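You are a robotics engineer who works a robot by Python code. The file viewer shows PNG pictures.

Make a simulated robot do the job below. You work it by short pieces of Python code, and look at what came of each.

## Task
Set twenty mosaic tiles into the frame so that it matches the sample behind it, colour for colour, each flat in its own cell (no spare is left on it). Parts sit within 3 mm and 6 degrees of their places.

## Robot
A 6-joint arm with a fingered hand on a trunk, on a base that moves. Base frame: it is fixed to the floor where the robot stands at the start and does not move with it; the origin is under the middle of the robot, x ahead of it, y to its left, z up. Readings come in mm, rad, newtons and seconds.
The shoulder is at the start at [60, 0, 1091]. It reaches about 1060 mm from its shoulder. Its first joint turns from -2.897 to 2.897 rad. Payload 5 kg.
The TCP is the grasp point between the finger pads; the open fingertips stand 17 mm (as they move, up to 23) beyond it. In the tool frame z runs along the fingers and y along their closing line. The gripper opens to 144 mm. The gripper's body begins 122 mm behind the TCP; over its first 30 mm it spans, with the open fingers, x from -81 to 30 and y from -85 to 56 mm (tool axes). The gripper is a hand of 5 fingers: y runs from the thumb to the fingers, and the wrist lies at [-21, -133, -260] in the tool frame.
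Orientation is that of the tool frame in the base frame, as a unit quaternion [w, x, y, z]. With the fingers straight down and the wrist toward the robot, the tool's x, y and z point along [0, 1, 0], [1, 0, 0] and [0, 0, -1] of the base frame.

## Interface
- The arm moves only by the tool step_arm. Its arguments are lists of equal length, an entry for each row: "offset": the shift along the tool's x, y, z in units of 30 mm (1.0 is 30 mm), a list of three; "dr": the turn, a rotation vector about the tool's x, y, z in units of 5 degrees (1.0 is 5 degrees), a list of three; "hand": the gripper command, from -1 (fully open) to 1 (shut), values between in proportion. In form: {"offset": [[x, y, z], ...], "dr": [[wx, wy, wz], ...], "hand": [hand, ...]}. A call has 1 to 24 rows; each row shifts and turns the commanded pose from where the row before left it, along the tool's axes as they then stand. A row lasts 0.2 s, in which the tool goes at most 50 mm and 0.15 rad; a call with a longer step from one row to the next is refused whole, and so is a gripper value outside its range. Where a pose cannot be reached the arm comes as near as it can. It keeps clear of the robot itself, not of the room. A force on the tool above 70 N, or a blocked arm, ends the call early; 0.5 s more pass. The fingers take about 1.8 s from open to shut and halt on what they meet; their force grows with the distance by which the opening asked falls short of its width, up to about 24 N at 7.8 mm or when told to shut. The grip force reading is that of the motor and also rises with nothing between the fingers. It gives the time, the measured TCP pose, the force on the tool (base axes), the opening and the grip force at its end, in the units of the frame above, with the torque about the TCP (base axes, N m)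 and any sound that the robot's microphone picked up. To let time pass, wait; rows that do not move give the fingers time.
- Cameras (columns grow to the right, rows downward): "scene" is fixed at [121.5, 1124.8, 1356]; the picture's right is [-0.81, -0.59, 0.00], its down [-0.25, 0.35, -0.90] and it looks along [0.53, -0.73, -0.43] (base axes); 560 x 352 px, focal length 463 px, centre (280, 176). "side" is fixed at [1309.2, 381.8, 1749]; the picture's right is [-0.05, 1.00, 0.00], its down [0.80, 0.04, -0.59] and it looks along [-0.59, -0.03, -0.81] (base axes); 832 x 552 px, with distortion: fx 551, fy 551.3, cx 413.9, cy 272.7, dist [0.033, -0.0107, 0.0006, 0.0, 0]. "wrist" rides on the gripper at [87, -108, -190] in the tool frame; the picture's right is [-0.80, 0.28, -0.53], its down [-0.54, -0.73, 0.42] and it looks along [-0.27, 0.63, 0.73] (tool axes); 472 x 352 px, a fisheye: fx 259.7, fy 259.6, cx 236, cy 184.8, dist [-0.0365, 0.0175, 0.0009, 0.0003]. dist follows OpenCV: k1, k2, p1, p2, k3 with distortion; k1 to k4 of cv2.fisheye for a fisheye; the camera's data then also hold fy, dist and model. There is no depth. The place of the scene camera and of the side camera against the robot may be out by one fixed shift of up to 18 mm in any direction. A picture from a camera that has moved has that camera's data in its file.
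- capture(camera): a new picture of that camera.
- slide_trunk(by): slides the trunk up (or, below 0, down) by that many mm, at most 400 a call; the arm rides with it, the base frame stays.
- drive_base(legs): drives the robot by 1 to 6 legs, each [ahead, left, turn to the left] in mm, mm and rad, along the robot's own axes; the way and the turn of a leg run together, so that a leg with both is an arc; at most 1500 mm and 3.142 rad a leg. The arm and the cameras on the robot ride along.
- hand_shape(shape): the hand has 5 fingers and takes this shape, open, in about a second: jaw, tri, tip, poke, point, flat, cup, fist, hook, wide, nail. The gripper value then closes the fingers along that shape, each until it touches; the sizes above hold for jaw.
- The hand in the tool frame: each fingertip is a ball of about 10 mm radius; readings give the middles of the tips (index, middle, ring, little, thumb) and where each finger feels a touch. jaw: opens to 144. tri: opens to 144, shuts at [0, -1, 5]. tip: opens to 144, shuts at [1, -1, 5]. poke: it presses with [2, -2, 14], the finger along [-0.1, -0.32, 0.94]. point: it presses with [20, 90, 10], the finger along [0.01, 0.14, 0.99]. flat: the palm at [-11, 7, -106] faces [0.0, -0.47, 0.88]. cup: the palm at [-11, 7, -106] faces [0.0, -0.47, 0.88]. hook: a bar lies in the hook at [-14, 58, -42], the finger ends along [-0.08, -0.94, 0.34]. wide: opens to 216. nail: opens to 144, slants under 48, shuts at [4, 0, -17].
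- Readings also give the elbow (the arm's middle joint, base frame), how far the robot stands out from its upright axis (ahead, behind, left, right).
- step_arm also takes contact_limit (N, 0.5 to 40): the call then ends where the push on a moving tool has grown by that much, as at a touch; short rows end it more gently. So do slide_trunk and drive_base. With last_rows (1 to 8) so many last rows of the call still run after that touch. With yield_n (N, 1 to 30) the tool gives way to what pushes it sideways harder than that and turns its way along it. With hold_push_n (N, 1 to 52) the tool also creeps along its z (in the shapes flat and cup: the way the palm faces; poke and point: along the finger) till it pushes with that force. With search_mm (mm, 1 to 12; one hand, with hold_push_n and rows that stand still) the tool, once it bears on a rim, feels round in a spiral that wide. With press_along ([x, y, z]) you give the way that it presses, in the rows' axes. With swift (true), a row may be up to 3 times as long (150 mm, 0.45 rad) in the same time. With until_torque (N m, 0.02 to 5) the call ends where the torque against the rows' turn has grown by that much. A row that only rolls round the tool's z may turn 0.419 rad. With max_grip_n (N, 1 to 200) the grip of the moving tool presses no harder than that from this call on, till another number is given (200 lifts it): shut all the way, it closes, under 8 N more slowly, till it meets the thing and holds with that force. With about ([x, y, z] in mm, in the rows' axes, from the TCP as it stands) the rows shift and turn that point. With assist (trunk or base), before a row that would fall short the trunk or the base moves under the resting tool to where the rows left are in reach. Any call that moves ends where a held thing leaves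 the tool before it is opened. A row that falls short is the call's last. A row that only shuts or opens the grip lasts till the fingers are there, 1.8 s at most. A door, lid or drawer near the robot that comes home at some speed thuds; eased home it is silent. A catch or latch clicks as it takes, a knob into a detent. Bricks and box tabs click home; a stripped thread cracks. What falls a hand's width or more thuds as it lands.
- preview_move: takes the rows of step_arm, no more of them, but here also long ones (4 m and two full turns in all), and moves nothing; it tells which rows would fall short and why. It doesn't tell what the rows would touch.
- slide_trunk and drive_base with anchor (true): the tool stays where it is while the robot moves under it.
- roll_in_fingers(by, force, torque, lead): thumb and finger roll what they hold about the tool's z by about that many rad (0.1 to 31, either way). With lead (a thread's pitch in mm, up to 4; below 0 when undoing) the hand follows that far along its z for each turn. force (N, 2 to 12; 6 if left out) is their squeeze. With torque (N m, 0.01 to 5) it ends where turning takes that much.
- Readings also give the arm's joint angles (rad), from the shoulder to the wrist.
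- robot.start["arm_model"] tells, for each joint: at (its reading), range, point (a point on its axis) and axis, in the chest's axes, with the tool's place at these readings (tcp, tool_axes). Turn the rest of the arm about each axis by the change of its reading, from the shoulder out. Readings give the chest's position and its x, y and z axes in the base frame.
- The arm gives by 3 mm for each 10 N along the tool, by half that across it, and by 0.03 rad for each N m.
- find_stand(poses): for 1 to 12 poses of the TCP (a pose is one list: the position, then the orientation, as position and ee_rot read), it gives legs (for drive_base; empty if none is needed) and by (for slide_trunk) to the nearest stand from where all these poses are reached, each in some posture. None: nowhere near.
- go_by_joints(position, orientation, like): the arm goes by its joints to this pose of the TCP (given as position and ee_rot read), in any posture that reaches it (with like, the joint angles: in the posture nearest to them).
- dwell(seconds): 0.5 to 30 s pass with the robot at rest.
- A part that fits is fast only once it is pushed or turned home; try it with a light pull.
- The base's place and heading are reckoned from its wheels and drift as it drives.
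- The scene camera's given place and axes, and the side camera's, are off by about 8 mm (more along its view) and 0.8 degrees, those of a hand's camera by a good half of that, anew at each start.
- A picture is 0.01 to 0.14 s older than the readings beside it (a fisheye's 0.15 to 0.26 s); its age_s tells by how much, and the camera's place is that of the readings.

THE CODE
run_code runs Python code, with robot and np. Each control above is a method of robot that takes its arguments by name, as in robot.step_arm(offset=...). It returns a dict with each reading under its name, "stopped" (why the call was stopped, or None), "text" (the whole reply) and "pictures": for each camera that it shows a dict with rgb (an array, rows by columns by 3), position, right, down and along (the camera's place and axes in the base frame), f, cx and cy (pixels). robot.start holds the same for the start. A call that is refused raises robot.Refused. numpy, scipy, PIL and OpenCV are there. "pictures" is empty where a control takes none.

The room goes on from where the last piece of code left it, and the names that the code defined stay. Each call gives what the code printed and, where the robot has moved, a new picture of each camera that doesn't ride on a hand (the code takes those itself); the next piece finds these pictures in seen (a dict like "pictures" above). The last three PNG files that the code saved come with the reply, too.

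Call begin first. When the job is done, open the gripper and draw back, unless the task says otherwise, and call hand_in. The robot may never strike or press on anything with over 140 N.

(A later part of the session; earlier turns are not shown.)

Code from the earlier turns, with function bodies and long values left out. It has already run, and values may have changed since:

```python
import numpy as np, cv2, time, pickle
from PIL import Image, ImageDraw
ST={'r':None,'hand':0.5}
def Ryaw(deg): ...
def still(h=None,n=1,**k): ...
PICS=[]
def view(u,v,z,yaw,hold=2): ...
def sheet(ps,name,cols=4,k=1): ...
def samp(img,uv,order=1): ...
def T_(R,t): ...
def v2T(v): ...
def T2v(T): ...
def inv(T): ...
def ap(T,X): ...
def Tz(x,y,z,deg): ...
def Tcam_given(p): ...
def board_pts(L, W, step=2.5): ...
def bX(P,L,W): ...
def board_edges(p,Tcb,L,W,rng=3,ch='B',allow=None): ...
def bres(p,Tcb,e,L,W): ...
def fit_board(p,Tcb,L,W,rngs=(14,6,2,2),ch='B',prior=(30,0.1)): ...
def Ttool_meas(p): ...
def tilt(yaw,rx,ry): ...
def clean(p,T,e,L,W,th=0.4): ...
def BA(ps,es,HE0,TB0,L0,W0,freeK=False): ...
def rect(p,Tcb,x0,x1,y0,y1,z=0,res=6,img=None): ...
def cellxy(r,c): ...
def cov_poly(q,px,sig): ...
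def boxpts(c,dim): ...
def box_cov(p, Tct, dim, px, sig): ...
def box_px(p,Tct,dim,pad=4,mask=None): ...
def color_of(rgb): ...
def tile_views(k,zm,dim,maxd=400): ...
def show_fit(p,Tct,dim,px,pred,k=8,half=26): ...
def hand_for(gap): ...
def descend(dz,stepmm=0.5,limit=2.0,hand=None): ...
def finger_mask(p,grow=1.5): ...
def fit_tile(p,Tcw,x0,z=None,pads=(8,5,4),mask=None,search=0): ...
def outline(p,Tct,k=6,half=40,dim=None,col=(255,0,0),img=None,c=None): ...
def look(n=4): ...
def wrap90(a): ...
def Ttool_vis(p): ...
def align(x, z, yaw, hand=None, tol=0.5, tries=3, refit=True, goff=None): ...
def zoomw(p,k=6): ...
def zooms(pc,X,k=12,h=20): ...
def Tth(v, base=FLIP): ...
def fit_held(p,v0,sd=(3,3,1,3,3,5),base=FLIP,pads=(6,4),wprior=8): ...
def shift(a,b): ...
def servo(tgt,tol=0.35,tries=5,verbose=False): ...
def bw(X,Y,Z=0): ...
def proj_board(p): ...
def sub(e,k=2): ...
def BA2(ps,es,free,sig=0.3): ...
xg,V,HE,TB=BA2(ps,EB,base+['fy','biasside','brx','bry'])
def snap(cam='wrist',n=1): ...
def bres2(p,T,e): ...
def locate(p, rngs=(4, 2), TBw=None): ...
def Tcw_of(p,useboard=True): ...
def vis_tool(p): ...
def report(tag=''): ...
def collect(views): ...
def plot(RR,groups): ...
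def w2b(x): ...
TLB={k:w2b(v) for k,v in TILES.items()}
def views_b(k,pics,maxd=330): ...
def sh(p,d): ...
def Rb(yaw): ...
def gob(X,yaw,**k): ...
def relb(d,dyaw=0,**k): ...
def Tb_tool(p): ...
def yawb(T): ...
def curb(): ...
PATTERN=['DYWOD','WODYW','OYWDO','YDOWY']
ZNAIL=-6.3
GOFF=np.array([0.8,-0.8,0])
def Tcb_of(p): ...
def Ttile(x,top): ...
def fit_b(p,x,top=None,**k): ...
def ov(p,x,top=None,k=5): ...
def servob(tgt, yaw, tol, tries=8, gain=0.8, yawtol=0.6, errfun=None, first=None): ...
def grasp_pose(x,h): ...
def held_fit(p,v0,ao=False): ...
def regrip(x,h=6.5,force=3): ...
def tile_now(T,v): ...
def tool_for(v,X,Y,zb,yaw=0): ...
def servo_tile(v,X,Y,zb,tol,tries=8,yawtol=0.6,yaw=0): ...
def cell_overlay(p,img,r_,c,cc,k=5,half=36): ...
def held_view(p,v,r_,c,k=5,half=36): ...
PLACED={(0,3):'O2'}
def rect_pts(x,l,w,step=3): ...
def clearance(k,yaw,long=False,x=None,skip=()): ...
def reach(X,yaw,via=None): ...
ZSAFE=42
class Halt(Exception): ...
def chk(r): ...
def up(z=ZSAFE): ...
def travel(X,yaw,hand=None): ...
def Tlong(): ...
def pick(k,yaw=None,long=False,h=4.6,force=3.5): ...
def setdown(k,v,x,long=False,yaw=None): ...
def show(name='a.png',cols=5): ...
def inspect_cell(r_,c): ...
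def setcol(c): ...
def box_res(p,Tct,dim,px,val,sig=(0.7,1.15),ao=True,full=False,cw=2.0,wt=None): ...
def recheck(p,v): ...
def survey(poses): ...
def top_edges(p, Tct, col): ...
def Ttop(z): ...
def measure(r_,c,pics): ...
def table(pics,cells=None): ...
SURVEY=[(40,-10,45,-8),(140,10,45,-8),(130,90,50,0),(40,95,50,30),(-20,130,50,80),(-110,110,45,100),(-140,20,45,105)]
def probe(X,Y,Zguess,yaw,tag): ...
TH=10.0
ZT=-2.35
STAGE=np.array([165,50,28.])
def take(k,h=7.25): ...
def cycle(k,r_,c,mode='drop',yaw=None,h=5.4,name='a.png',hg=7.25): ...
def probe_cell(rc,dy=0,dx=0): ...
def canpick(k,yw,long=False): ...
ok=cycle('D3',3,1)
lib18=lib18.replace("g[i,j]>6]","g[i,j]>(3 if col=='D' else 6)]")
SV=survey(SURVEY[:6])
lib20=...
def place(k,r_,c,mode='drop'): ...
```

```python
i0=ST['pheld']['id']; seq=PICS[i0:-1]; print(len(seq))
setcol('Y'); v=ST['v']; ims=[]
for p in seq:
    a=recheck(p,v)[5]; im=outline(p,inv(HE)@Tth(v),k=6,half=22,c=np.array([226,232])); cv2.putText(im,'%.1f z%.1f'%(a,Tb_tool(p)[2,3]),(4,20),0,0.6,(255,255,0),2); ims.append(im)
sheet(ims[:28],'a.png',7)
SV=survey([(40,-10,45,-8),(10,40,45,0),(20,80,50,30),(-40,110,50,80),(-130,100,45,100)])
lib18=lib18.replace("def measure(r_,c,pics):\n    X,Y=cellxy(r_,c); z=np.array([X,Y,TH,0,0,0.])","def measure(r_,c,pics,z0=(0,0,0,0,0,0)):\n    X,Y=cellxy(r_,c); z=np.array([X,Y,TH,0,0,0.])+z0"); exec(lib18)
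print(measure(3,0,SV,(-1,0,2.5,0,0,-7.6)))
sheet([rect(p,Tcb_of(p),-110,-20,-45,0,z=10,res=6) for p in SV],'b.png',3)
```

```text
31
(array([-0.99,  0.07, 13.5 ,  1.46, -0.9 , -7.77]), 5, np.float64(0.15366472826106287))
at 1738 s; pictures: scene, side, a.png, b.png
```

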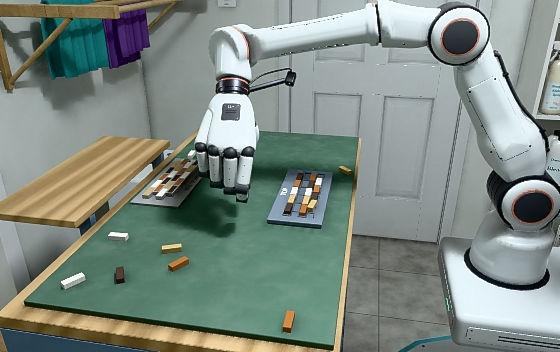

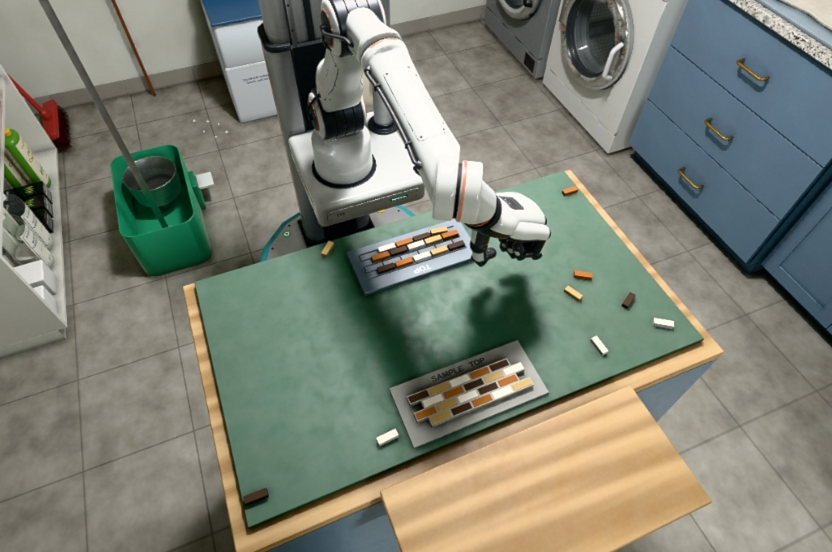

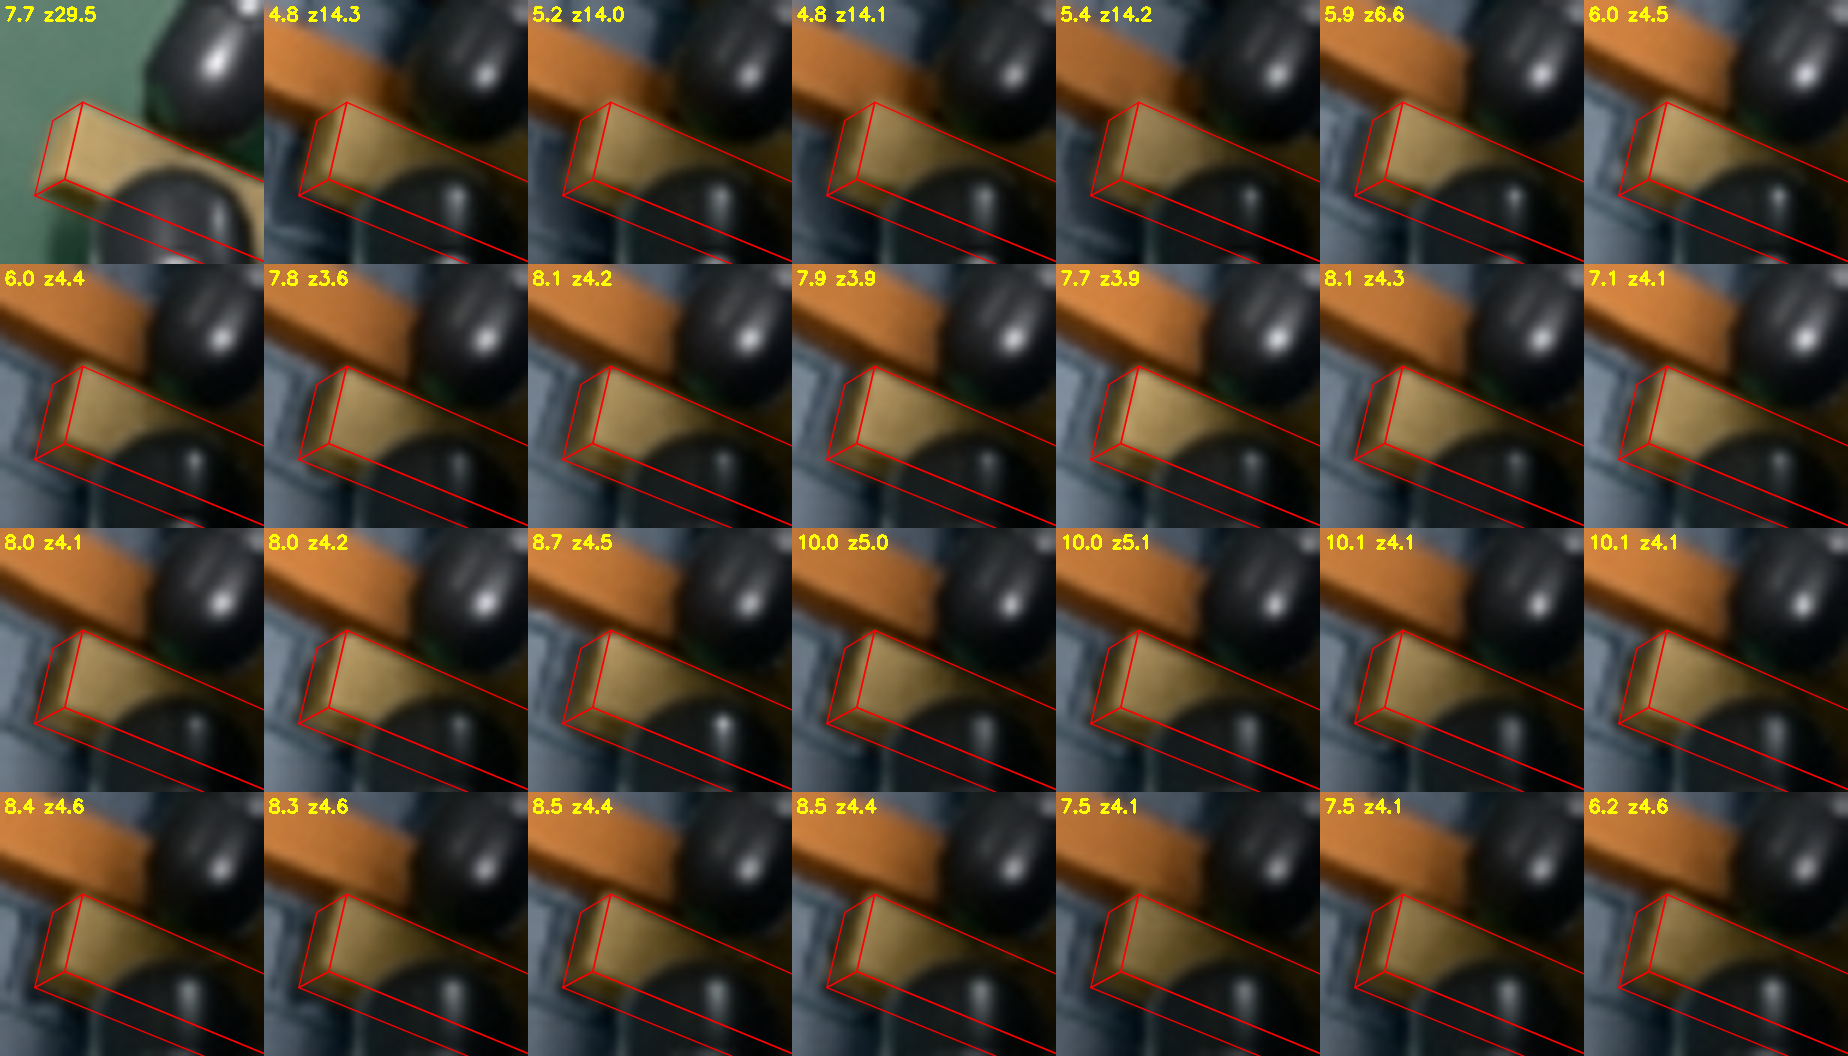

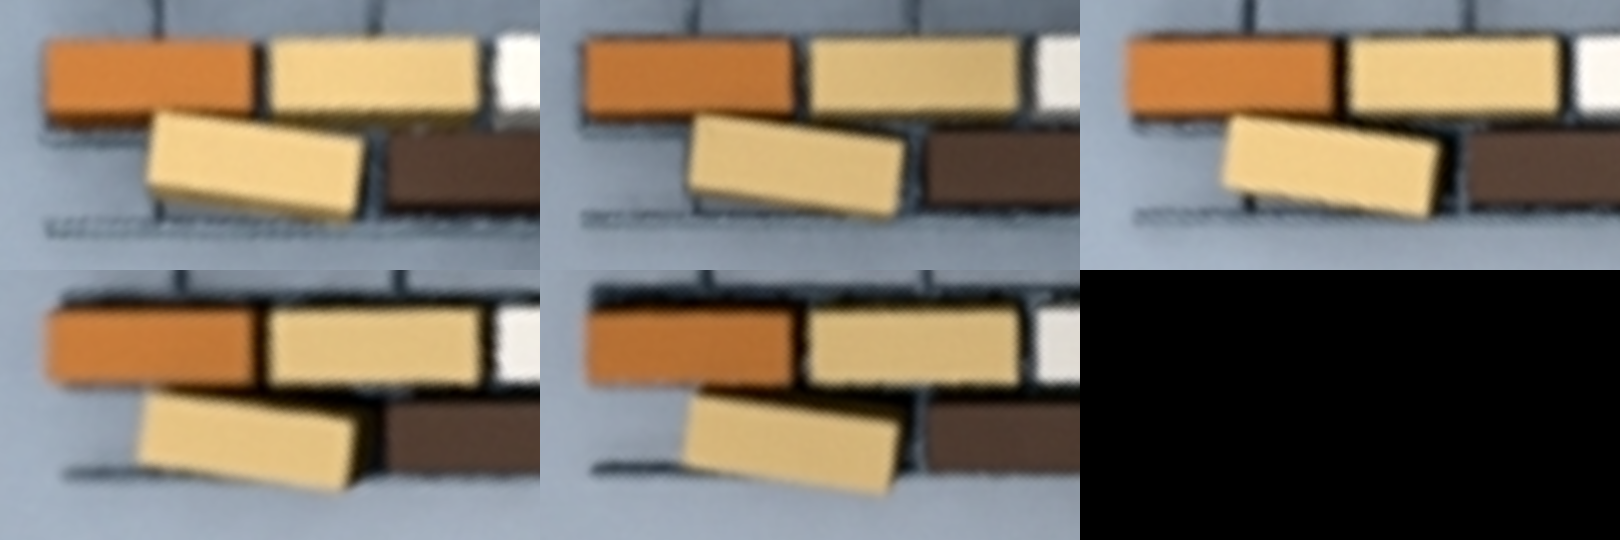

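```python
def lift_out(k,rc,z):
    # z: measured offsets (dx,dy,top,roll,pitch,yaw) of a tile that rests on the ribs
    setcol(k[0]); X,Y=cellxy(*rc); yw=z[5]-6.6
    c=np.array([X+z[0],Y+z[1],4.6])-Ryaw(yw+90)@np.array([0.5,-1.0,0])
    travel(c,yw,hand=hand_for(15)); chk(gob(c+[0,0,8],yw,step=8)); chk(gob(c+[0,0,1.5],yw,step=3))
    p,T,e,ey,n,ok=servob(c,yw,(0.7,0.5,0.3),12,yawtol=1.0); print(e,n,ok,ST['r']['mean force'])
    still(1.0,9,max_grip_n=3.2); p=look(2); T=Tb_tool(p); r=ST['r']; print(r['finger_gap'],r['finger_force'],r.get('touch'))
    top=ap(inv(T),[X+z[0],Y+z[1],13.1]); v=np.array([top[0],-1.1,top[2],0,0,6.6]); ST['ims']=[held_view(p,v,*rc)]
    chk(relb([0,0,5],step=1)); chk(relb([0,0,12],step=4)); p=look(3); r=ST['r']; print(r['finger_gap'],r['finger_force']); ST['ims'].append(held_view(p,v,*rc))
    if r['finger_force']<1.5 or r['finger_gap']<1.5: raise Halt('no tile in hand')
    del PLACED[rc]; TLB[k]=np.array([X,Y,0.])
    chk(gob([165,50,22],20,step=12,astep=0.05))
    return v
def setdown_low(k,v,x):
    global ZSAFE
    zs=ZSAFE; ZSAFE=22
    try: return setdown(k,v,x)
    finally: ZSAFE=zs
v=lift_out('Y4',(3,0),np.array([-0.99,0.07,13.5,0,0,-7.8])); setdown_low('Y4',v,STAGE); show(cols=3)
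```

```text
[ 0.29 -0.18 -0.06] 9 True [0.13, 0.03, 0.29]
4.8 3.2 [[-1.9, 5.3, -7.6], None, None, None, [-2.0, -7.4, -6.8]]
4.8 3.6
  set down [164.74  50.49  28.12] dz -0.1 F -0.3 rms 3.8
at 1780 s; pictures: scene, side, a.png
```

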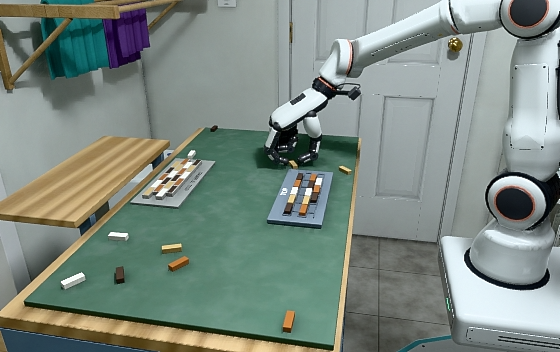

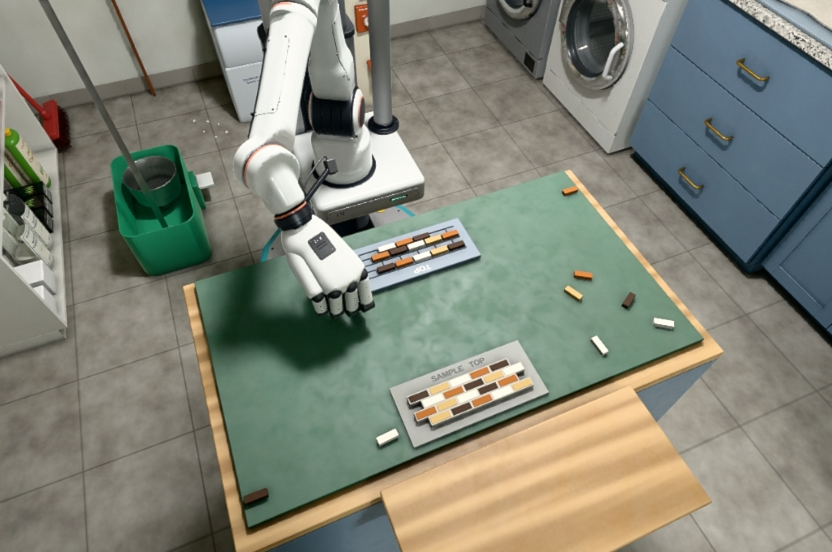

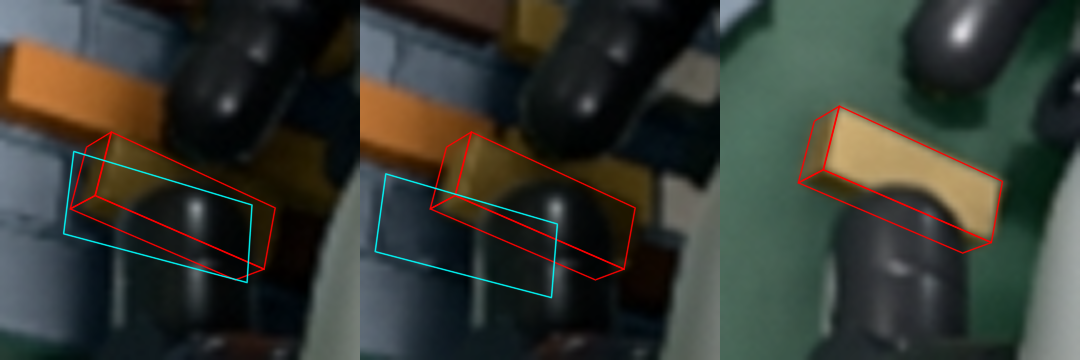

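```python
def grip_test(k,force,h=7.3,n=9):
    setcol(k[0]); x=TLB[k]; x[2]=x[2]; c,yaw=grasp_pose(x,h)
    gob(c+[0,0,1],yaw,hand=hand_for(20),step=5)
    p,T,e,ey,nn,ok=servob(c,yaw,(0.9,0.7,0.35),tries=10,yawtol=1.5)
    still(1.0,10,max_grip_n=force); p=look(3); T=Tb_tool(p); x,inf=fit_b(p,x,pads=(6,4)); top=ap(inv(T),[x[0],x[1],ZT]); v=np.r_[top,0,0,x[2]-yawb(T)]
    out=[v[[0,1,5]]]; relb([0,0,5],step=1.5); gaps=[]
    for i in range(n):
        s=(-1)**i; relb([2*s,1.5*s,0.5*s],2*s,step=3); p=look(4); v1,inf=held_fit(p,v); out.append(v1[[0,1,5]]); gaps.append(ST['r']['finger_gap'])
    out=np.array(out); print('force',force,'z %.2f'%v[2],'gap',gaps[0],gaps[-1],ST['r']['finger_force'],[t for t in ST['r'].get('touch',[]) if t]); print(out.T)
    c=c+[0,0,0.9]; gob(c+[0,0,1.5],yaw,step=2); p,T,e,ey,nn,ok=servob(c,yaw,(3,3,0.5),tries=5,yawtol=5)
    a0=yawb(T)+held_fit(p,v)[0][5]; X=ap(T,held_fit(p,v)[0][:3])
    still(hand_for(20),7); p=look(2); x,inf=fit_b(p,[X[0],X[1],a0]); print('  release moved it by',x-[X[0],X[1],a0]); TLB[k]=x
for f in (6,2,9,3.2): grip_test('Y4',f)
```

```text
force 6 z -8.80 gap 4.2 4.1 6.2 [[-0.8, 4.5, -7.3], [-1.7, -7.7, -7.4]]
[[ 0.37  0.38  0.39  0.48  1.04  0.4   0.41  0.41  0.45  0.41]
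 [-1.04 -1.05 -1.06 -1.67 -1.76 -0.84 -0.87 -0.84 -0.92 -0.91]
 [ 7.95  8.04  8.03  6.65  6.26  8.43  8.43  8.46  8.03  8.04]]
  release moved it by [ 0.24 -0.44 -0.14]
force 2 z -8.85 gap 4.2 4.2 2.2 [[-1.9, 4.1, -6.6], [-1.5, -7.8, -6.3]]
[[-0.06  0.4   0.44  0.43  0.44  0.42  0.47  0.41  0.5   0.43]
 [-1.05 -1.35 -1.35 -1.35 -1.36 -1.36 -1.38 -1.36 -1.36 -1.36]
 [ 8.55  6.08  6.09  6.11  6.1   6.27  6.17  6.17  6.16  6.14]]
  release moved it by [ 0.11 -0.29 -4.88]
force 9 z -8.78 gap 4.1 3.6 8.7 [[-2.4, 3.6, -7.4], [-1.5, -8.0, -6.4]]
[[ 0.49  0.51  0.52  0.37  0.32  0.32  0.34  0.32  0.32  0.33]
 [-1.23 -1.27 -1.25 -1.3  -1.74 -1.75 -1.73 -1.74 -1.74 -1.63]
 [ 5.75  6.12  6.17  6.72  8.35  8.35  8.37  8.37  8.36  8.27]]
  release moved it by [ 0.1   0.05 -1.25]
force 3.2 z -8.60 gap 3.3 4.1 3.1 [[-2.3, 4.5, -7.1], [-1.7, -8.3, -6.8]]
[[ 1.29  1.32  1.31  1.73  1.74  1.72  1.73  1.16  1.18  1.17]
 [-1.41 -1.58 -1.56 -0.91 -0.91 -0.91 -0.9  -1.35 -1.38 -1.36]
 [ 6.97  7.82  7.79  8.09  7.9   7.95  7.94  8.34  8.27  8.3 ]]
  release moved it by [-0.26 -0.15 -3.59]
at 1895 s; pictures: scene, side
```

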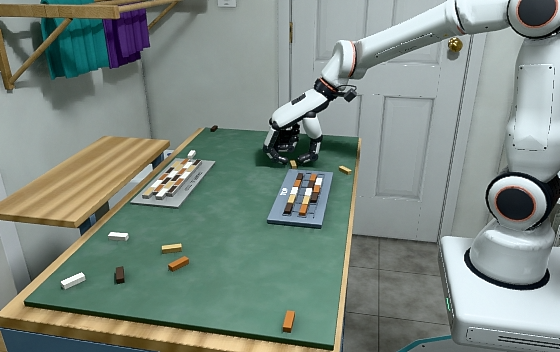

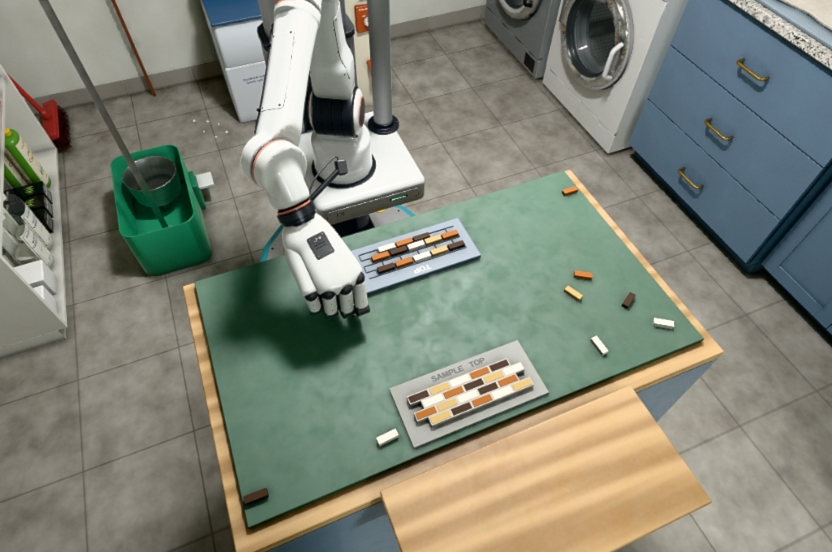

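```python
lib21=r'''
VAIM=6.2
def take(k,h=7.65):
    setcol(k[0]); v,v2,p1,p2,x=regrip(TLB[k],h,force=5); ST['ims']+=[ov(p1,x)]
    r=ST['r']
    if r['finger_force']<2 or r['finger_gap']<1.5: raise Halt('no tile in hand')
    vs=[v2]
    for X_,Y_,yw in ((170,50,26),(160,40,16)):
        chk(gob([X_,Y_,22],yw,step=8,astep=0.05)); p3=look(4); v3,inf=held_fit(p3,v2); vs.append(v3)
        print('  lit v',v3[[0,1,5]],'rms %.1f'%inf['rms'],color_of(inf['top']),ST['r']['finger_gap'])
    vm=np.average([v]+vs,0,[1,1,1.5,2]); vm[5]=0.75*VAIM+0.25*vm[5]; ST['v']=vm
    ST['ims'].append(outline(p3,inv(HE)@Tth(v3),k=5,half=36)); ST['pheld']=p3
    if np.abs(v3[:2]-v[:2]).max()>1.1: raise Halt('tile shifts in the hand')
    return vm
def lower_release(k,r_,c,v,ztool=4.2):
    X,Y=cellxy(r_,c); zrel=ztool-v[2]-TH
    p,T,e,ey,n,ok=servo_tile(v,X,Y,zrel,(0.35,0.3,0.4),22,yawtol=0.5)
    if not ok: raise Halt('not lined up %s'%e)
    t,a=tile_now(T,v); r=ST['r']
    print('  release at',t-[X,Y,0],'yaw %.2f'%a,'tries',n,'recheck %.1f'%recheck(p,v)[5],'F',r['mean force'],'gap',r['finger_gap'],'ff',r['finger_force'],p['nb'],'%.2f'%p['rms'])
    ST['ims'].append(held_view(p,v,r_,c))
    if r['finger_force']<1.5 or r['finger_gap']<1.5: raise Halt('no tile in hand')
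    still(hand_for(12),7); p=look(2); ST['ims'].append(held_view(p,v,r_,c)); F=ST['r']['mean force']
    if abs(F[2])>0.8: print('  F after opening',F)
    chk(relb([0,0,6],step=1.5,hold=0)); chk(relb([0,0,22],step=8,hold=0))
    PLACED[(r_,c)]=k; TLB.pop(k,None)
    x=inspect_cell(r_,c)
    if np.abs(x[:2]-[X,Y]).max()>0.75 or abs(x[2])>2: raise Halt('tile may not be seated')
def place(k,r_,c,mode='drop'):
    assert PATTERN[r_][c]==k[0] and (r_,c) not in PLACED
    v=ST['v'].copy(); X,Y=cellxy(r_,c); zrel=4.2-v[2]-TH
    t,yw=tool_for(v,X,Y,20); chk(gob(t,yw,step=12,astep=0.05,hold=0))
    t,yw=tool_for(v,X,Y,13.5); chk(gob(t,yw,step=6))
    p,T,e,ey,n0,ok=servo_tile(v,X,Y,12.8,(0.8,0.8,1.0),5)
    if min(p['nb'][:2])<8 or max(p['nb'][2:])<15 or p['rms']>0.25: raise Halt('frame fit weak %s %.2f'%(p['nb'],p['rms']))
    if ST['r']['finger_force']<1.5 or ST['r']['finger_gap']<1.5: raise Halt('no tile in hand')
    chk(relb([e[0]*.5,e[1]*.5,e[2]+zrel+1.5-12.8],step=1.5))
    lower_release(k,r_,c,v)
def finish(k,r_,c,name='a.png'):
    try: take(k); place(k,r_,c); ok=True
    except Halt as ex: print('HALT',k,ex); ok=False
    if ST['ims']: sheet([cv2.resize(i,(270,270),interpolation=cv2.INTER_AREA) for i in ST['ims']],name,5)
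    return ok
def cycle(k,r_,c,yaw=None,h=5.2,name='a.png'):
    setcol(k[0]); ST['ims']=[]
    try: v=pick(k,yaw,h=h); v[5]=5.5; setdown(k,v,STAGE)
    except Halt as ex:
        print('HALT',k,ex)
        if ST['ims']: show(name)
        return False
    return finish(k,r_,c,name)
'''
open('lib21.py','w').write(lib21); exec(lib21)
ST['ims']=[]; finish('Y4',3,0)
```

```text
regrip n 3 h 7.73 v [ 0.6  -1.12 -8.57  0.    0.    7.76] rms 2.7 gap 5.3 ff 4.7 F [-0.21, -0.34, 0.42] [97 44 41 13]
  lifted v [ 0.7  -1.09 -8.57  0.   -0.    8.14] rms 3.4 gap 5.3 ff 5.0 [[-1.8, 4.5, -6.6], None, None, None, [0.2, -8.5, -7.2]]
  lit v [ 0.71 -0.38  4.64] rms 3.0 Y 4.6
  lit v [ 0.87 -0.86  6.93] rms 3.5 Y 4.0
  release at [-0.03  0.06  2.47] yaw -0.23 tries 4 recheck 10.4 F [-0.42, 0.21, 1.84] gap 4.1 ff 4.8 [25 19  0 41] 0.13
  F after opening [-0.13, -0.53, 2.61]
  cell (3, 0) off [ 0.05 -0.15  0.12] rms 4.7 Y [53 59  0 41]
at 1933 s; pictures: scene, side, a.png
```

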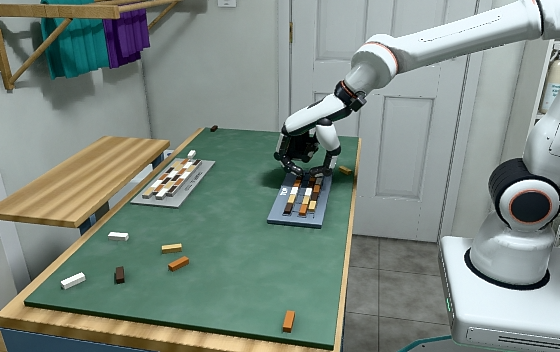

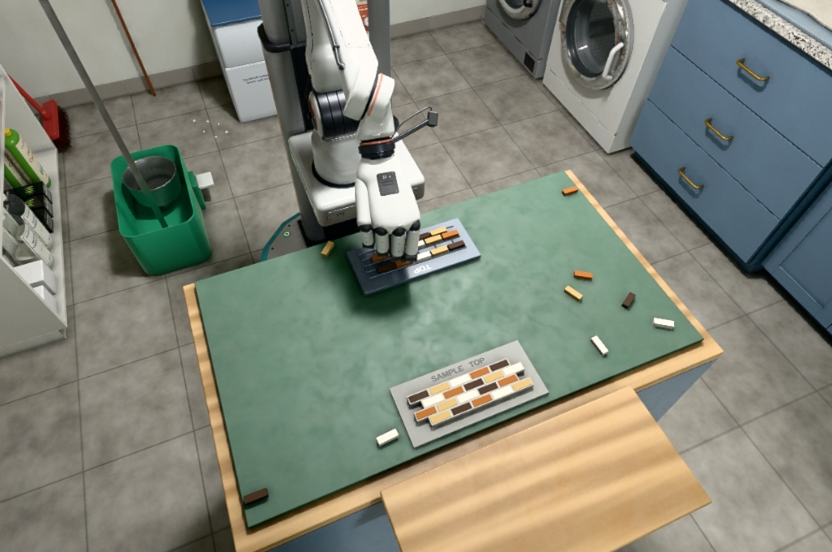

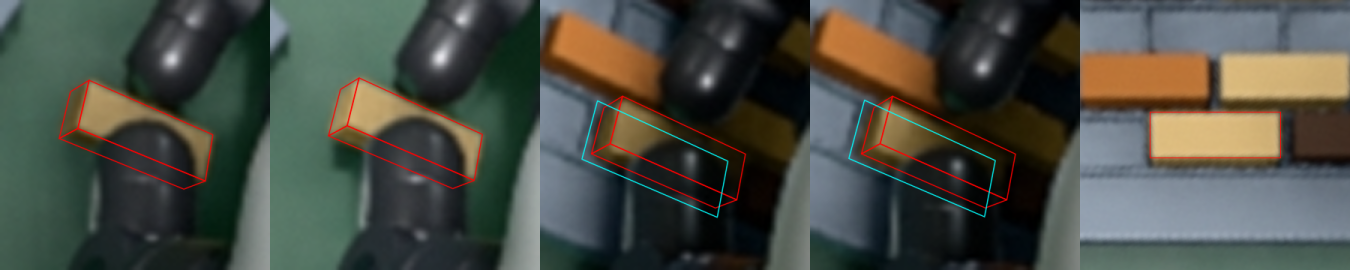

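```python
setcol('Y'); ST['ims']=[]
try:
    if canpick('Y0',-47,True):
        v=pick('Y0',-47,long=True,h=4.5); setdown('Y0',v,np.array([235,110,30.]),long=True,yaw=-60); up()
except Halt as ex: print('HALT',ex)
show(cols=4)
```

```text
Y0 -47 (26, 'frame') would fall short: row 4, 5, 6, 7 (row 4: the arm would meet the robot's body; short by 16.0 mm and 0.07 rad; another posture of the arm reaches the la
Traceback (most recent call last):
  File "code67", line 7, in <module>
    show(cols=4)
    ~~~~^^^^^^^^
  File "code11", line 59, in sheet
    I=Image.fromarray(np.vstack([np.hstack(ims[i:i+cols]) for i in range(0,len(ims),cols)]))
                      ~~~~~~~~~^^^^^^^^^^^^^^^^^^^^^^^^^^^^^^^^^^^^^^^^^^^^^^^^^^^^^^^^^^^^
ValueError: need at least one array to concatenate
at 1933 s; pictures: scene, side
```

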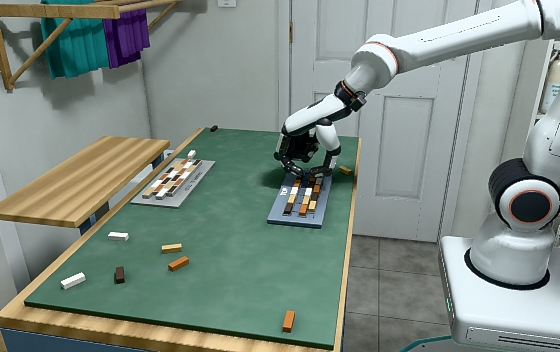

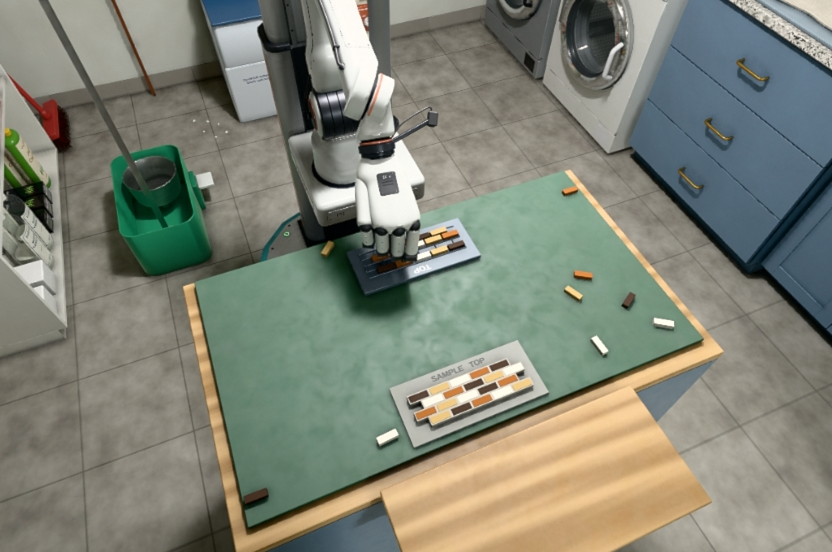

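```python
travel([190,-10,0],0); p=look(4); setcol('Y')
x,inf=fit_b(p,TLB['Y0'],search=6); print(x,inf['rms'],p['nb']); TLB['Y0']=x
Image.fromarray(ov(p,x)).save('a.png')
for yw in (x[2]-3-90,):
    print(yw,reach([x[0],x[1],-14],yw,[([x[0]+30,x[1]+30,ZSAFE],yw),([x[0],x[1],20],yw)]))
```

```text
[155.85 -80.69  45.76] 1.986908568649418 [83 61 41 12]
-47.23922254330402 every row is in reach
at 1937 s; pictures: scene, side, a.png
```

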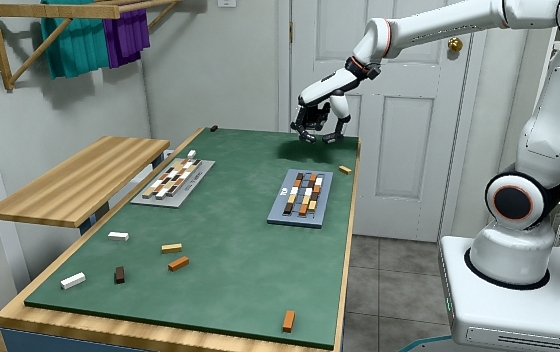

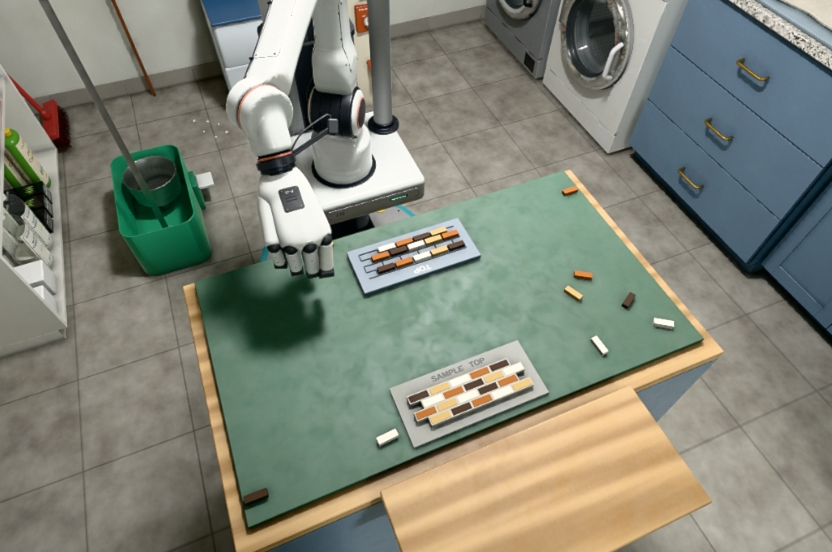

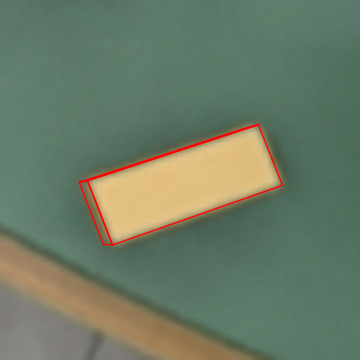

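```python
yw=x[2]-3-90; c=np.array([x[0],x[1],ZT-TH+4.6+ZNAIL])-Ryaw(yw+90)@GOFF
chk(gob([x[0]+30,x[1]+30,ZSAFE],yw,hand=hand_for(39),step=20)); chk(gob([c[0],c[1],12],yw,step=10)); p0=look(4)
chk(gob(c+[0,0,1],yw,step=3)); p,T,e,ey,n,ok=servob(c,yw,(1.0,1.0,0.6),tries=5,yawtol=2); print(e,n,ok,p['nb'],ST['r']['mean force'],ST['r']['finger_gap'],ST['r']['fingertips'][0],ST['r']['fingertips'][4])
sheet([ov(p0,x),ov(p,x)],'a.png',2)
```

```text
[ 0.47 -0.26  0.35] 2 True [54 58 41  0] [0.26, 0.09, 0.11] 38.5 [2.1, 30.6, -16.1] [3.4, -30.5, -16.7]
at 1946 s; pictures: scene, side, a.png
```

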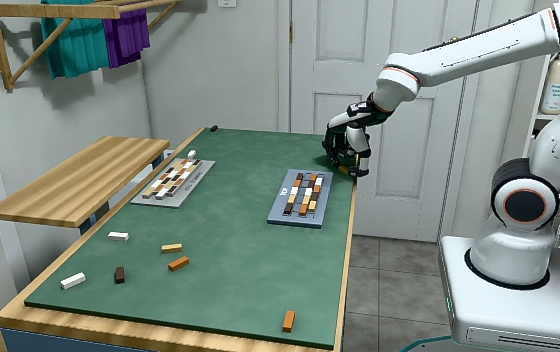

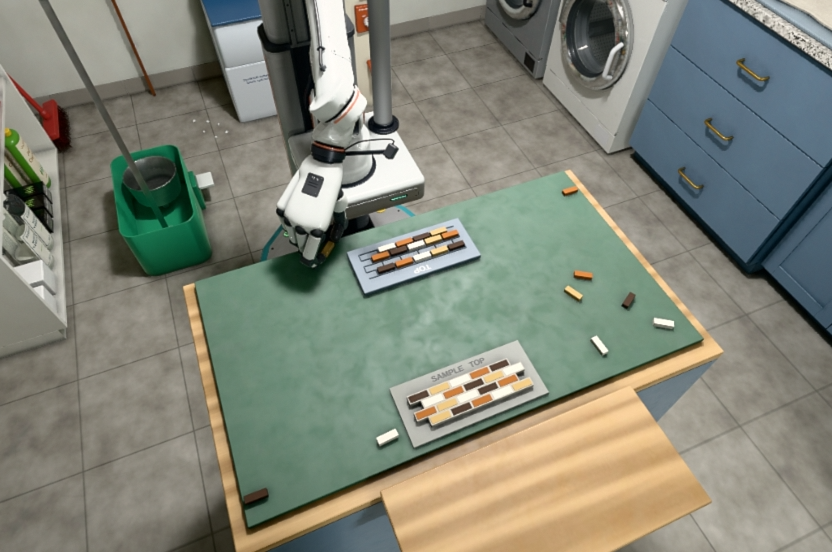

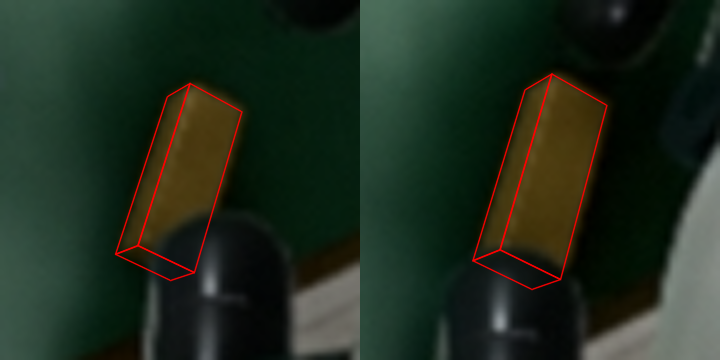

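```python
ST['ims']=[]
try:
    still(1.0,10,max_grip_n=3.5); p1=look(3); T=Tb_tool(p1); print(ST['r']['finger_gap'],ST['r']['finger_force'],ST['r'].get('touch'))
    top=ap(inv(T),[x[0],x[1],ZT]); chk(relb([0,0,4],step=1.5)); p2=look(3); r=ST['r']; print(r['finger_gap'],r['finger_force'],r.get('touch'))
    v,inf=fit_held(p2,[top[0],-1,top[2],0,0,3],sd=(3,3,0.3,4,4,6),base=Tlong()); print(v,inf['rms']); ST['ims'].append(outline(p2,inv(HE)@Tth(v,Tlong()),k=5,half=36))
    if r['finger_gap']<20 or r['finger_force']<1.5: raise Halt('no tile')
    chk(relb([0,0,10],step=4)); chk(relb([30,40,12],step=12))
    v[3:5]=0; v[2]=top[2]
    setdown('Y0',v,np.array([235,110,32.]),long=True,yaw=-60); up()
except Halt as ex: print('HALT',ex)
show(cols=2)
```

```text
27.1 3.0 [[1.7, 14.9, -11.9], None, None, None, [0.1, -19.8, -9.5]]
26.6 4.2 [[1.4, 15.3, -11.6], None, None, None, [-1.7, -19.8, -7.9]]
[ -0.59  -0.79 -11.26  -6.73  -2.39  -0.16] 2.1228717372045027
  set down [234.08 109.1   35.26] dz -0.5 F 0.8 rms 2.1
at 1970 s; pictures: scene, side, a.png
```

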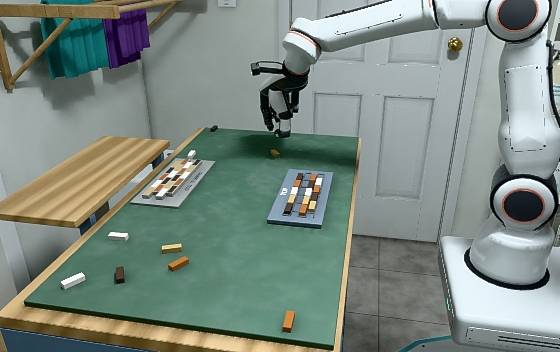

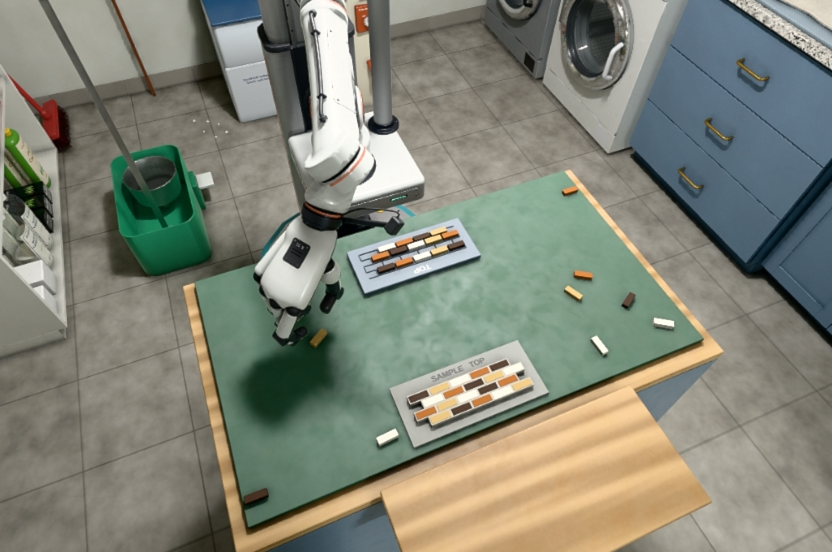

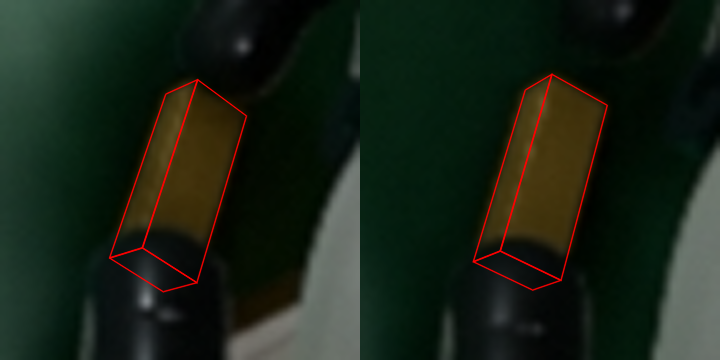

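```python
cycle('Y0',3,4)
```

```text
Y0 seen [232.08 110.39  35.26] moved [-2.    1.28  0.  ] rms 2.8 [209. 176. 116.] Y [86  0 34 11]
  picked h 5.0 gap 5.6 6.0 ff 3.6 v [-0.24 -0.52 -9.05  0.33 -0.44  6.36] rms 2.8 [[-1.6, 4.4, -8.2], [-2.9, -8.1, -8.4]]
  set down [164.59  50.06  26.57] dz -0.7 F 2.2 rms 3.3
regrip n 3 h 7.84 v [ 1.74 -1.42 -8.46  0.    0.    7.32] rms 2.9 gap 4.5 ff 5.3 F [-0.01, -0.1, 0.36] [91 56 41 17]
  lifted v [ 1.51 -0.53 -8.46 -0.    0.    4.17] rms 3.3 gap 3.7 ff 5.0 [[-2.7, 5.3, -5.9], None, None, None, [-2.8, -7.2, -7.1]]
  lit v [ 1.72 -0.35  2.32] rms 3.0 Y 4.2
  lit v [ 1.11 -0.85  8.67] rms 3.8 Y 4.3
  release at [0.34 0.34 2.38] yaw 0.33 tries 8 recheck 8.5 F [-0.16, 0.46, 0.84] gap 4.8 ff 5.6 [73 80  0 41] 0.09
  F after opening [0.17, -0.04, 1.31]
  cell (3, 4) off [-0.28  0.12  1.04] rms 5.3 Y [80 53 41  0]
at 2046 s; pictures: scene, side, a.png
```

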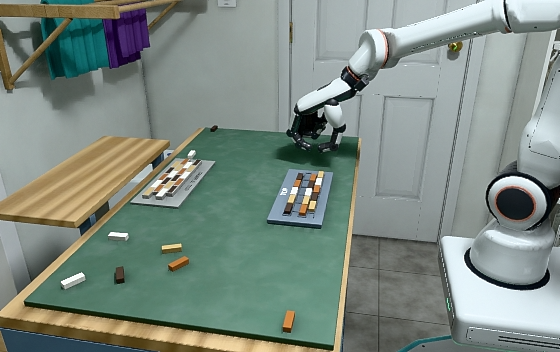

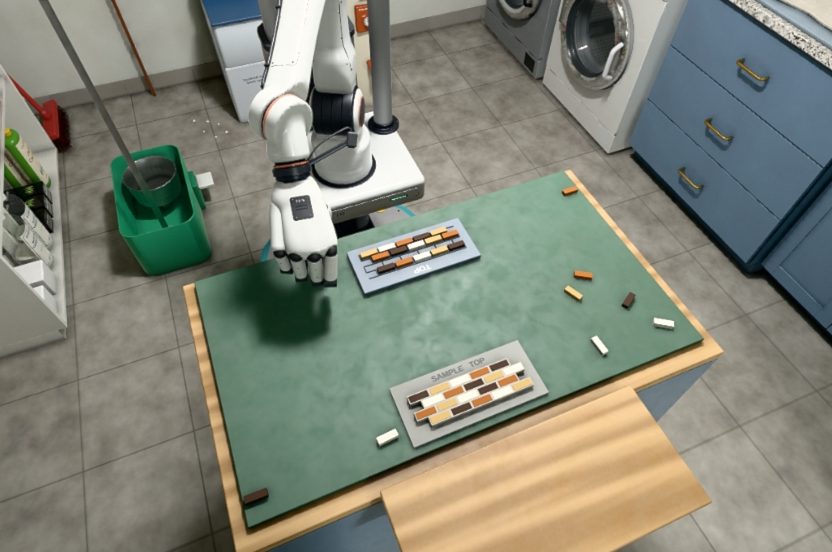

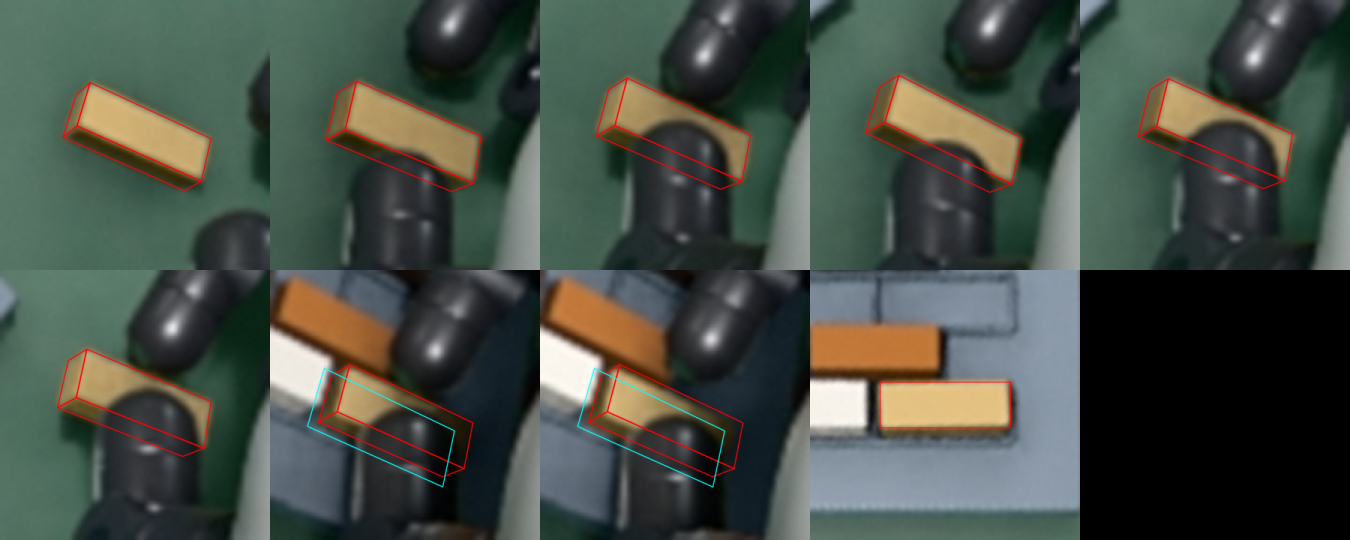

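```python
canpick('W1',-3) and cycle('W1',1,0)
```

```text
W1 -3 (13, 'sample') every row is in reach
W1 seen [183.46 329.     4.52] moved [ 3.09 -1.5   0.09] rms 3.2 [218. 215. 203.] W [0 0 0 0]
  picked h 5.6 gap 4.7 5.4 ff 3.5 v [-1.   -0.05 -7.55  3.89  0.35  7.82] rms 2.4 [[-1.7, 4.8, -7.3], [-0.4, -6.7, -6.8]]
  set down [164.77  50.77  27.17] dz -0.1 F 0.3 rms 3.5
regrip n 8 h 7.94 v [ 0.79 -1.64 -8.36  0.    0.    7.87] rms 2.8 gap 3.8 ff 5.4 F [-0.19, -0.14, -0.05] [89 57 41 18]
  lifted v [ 0.77 -1.64 -8.36  0.    0.    7.8 ] rms 3.9 gap 3.6 ff 4.7 [[-2.2, 4.4, -5.7], None, None, None, [-2.3, -8.0, -7.1]]
  lit v [ 0.28 -0.82  7.09] rms 4.3 W 3.6
  lit v [ 0.31 -0.84  7.07] rms 3.8 W 3.6
  release at [ 0.01 -0.36  2.28] yaw 0.21 tries 12 recheck 6.9 F [-0.08, 0.32, 1.34] gap 3.8 ff 5.0 [22 60  0 41] 0.10
  F after opening [-0.12, -0.18, 1.41]
  cell (1, 0) off [-0.02 -0.02 -0.15] rms 7.5 W [62 97 10 41]
at 2134 s; pictures: scene, side, a.png
```

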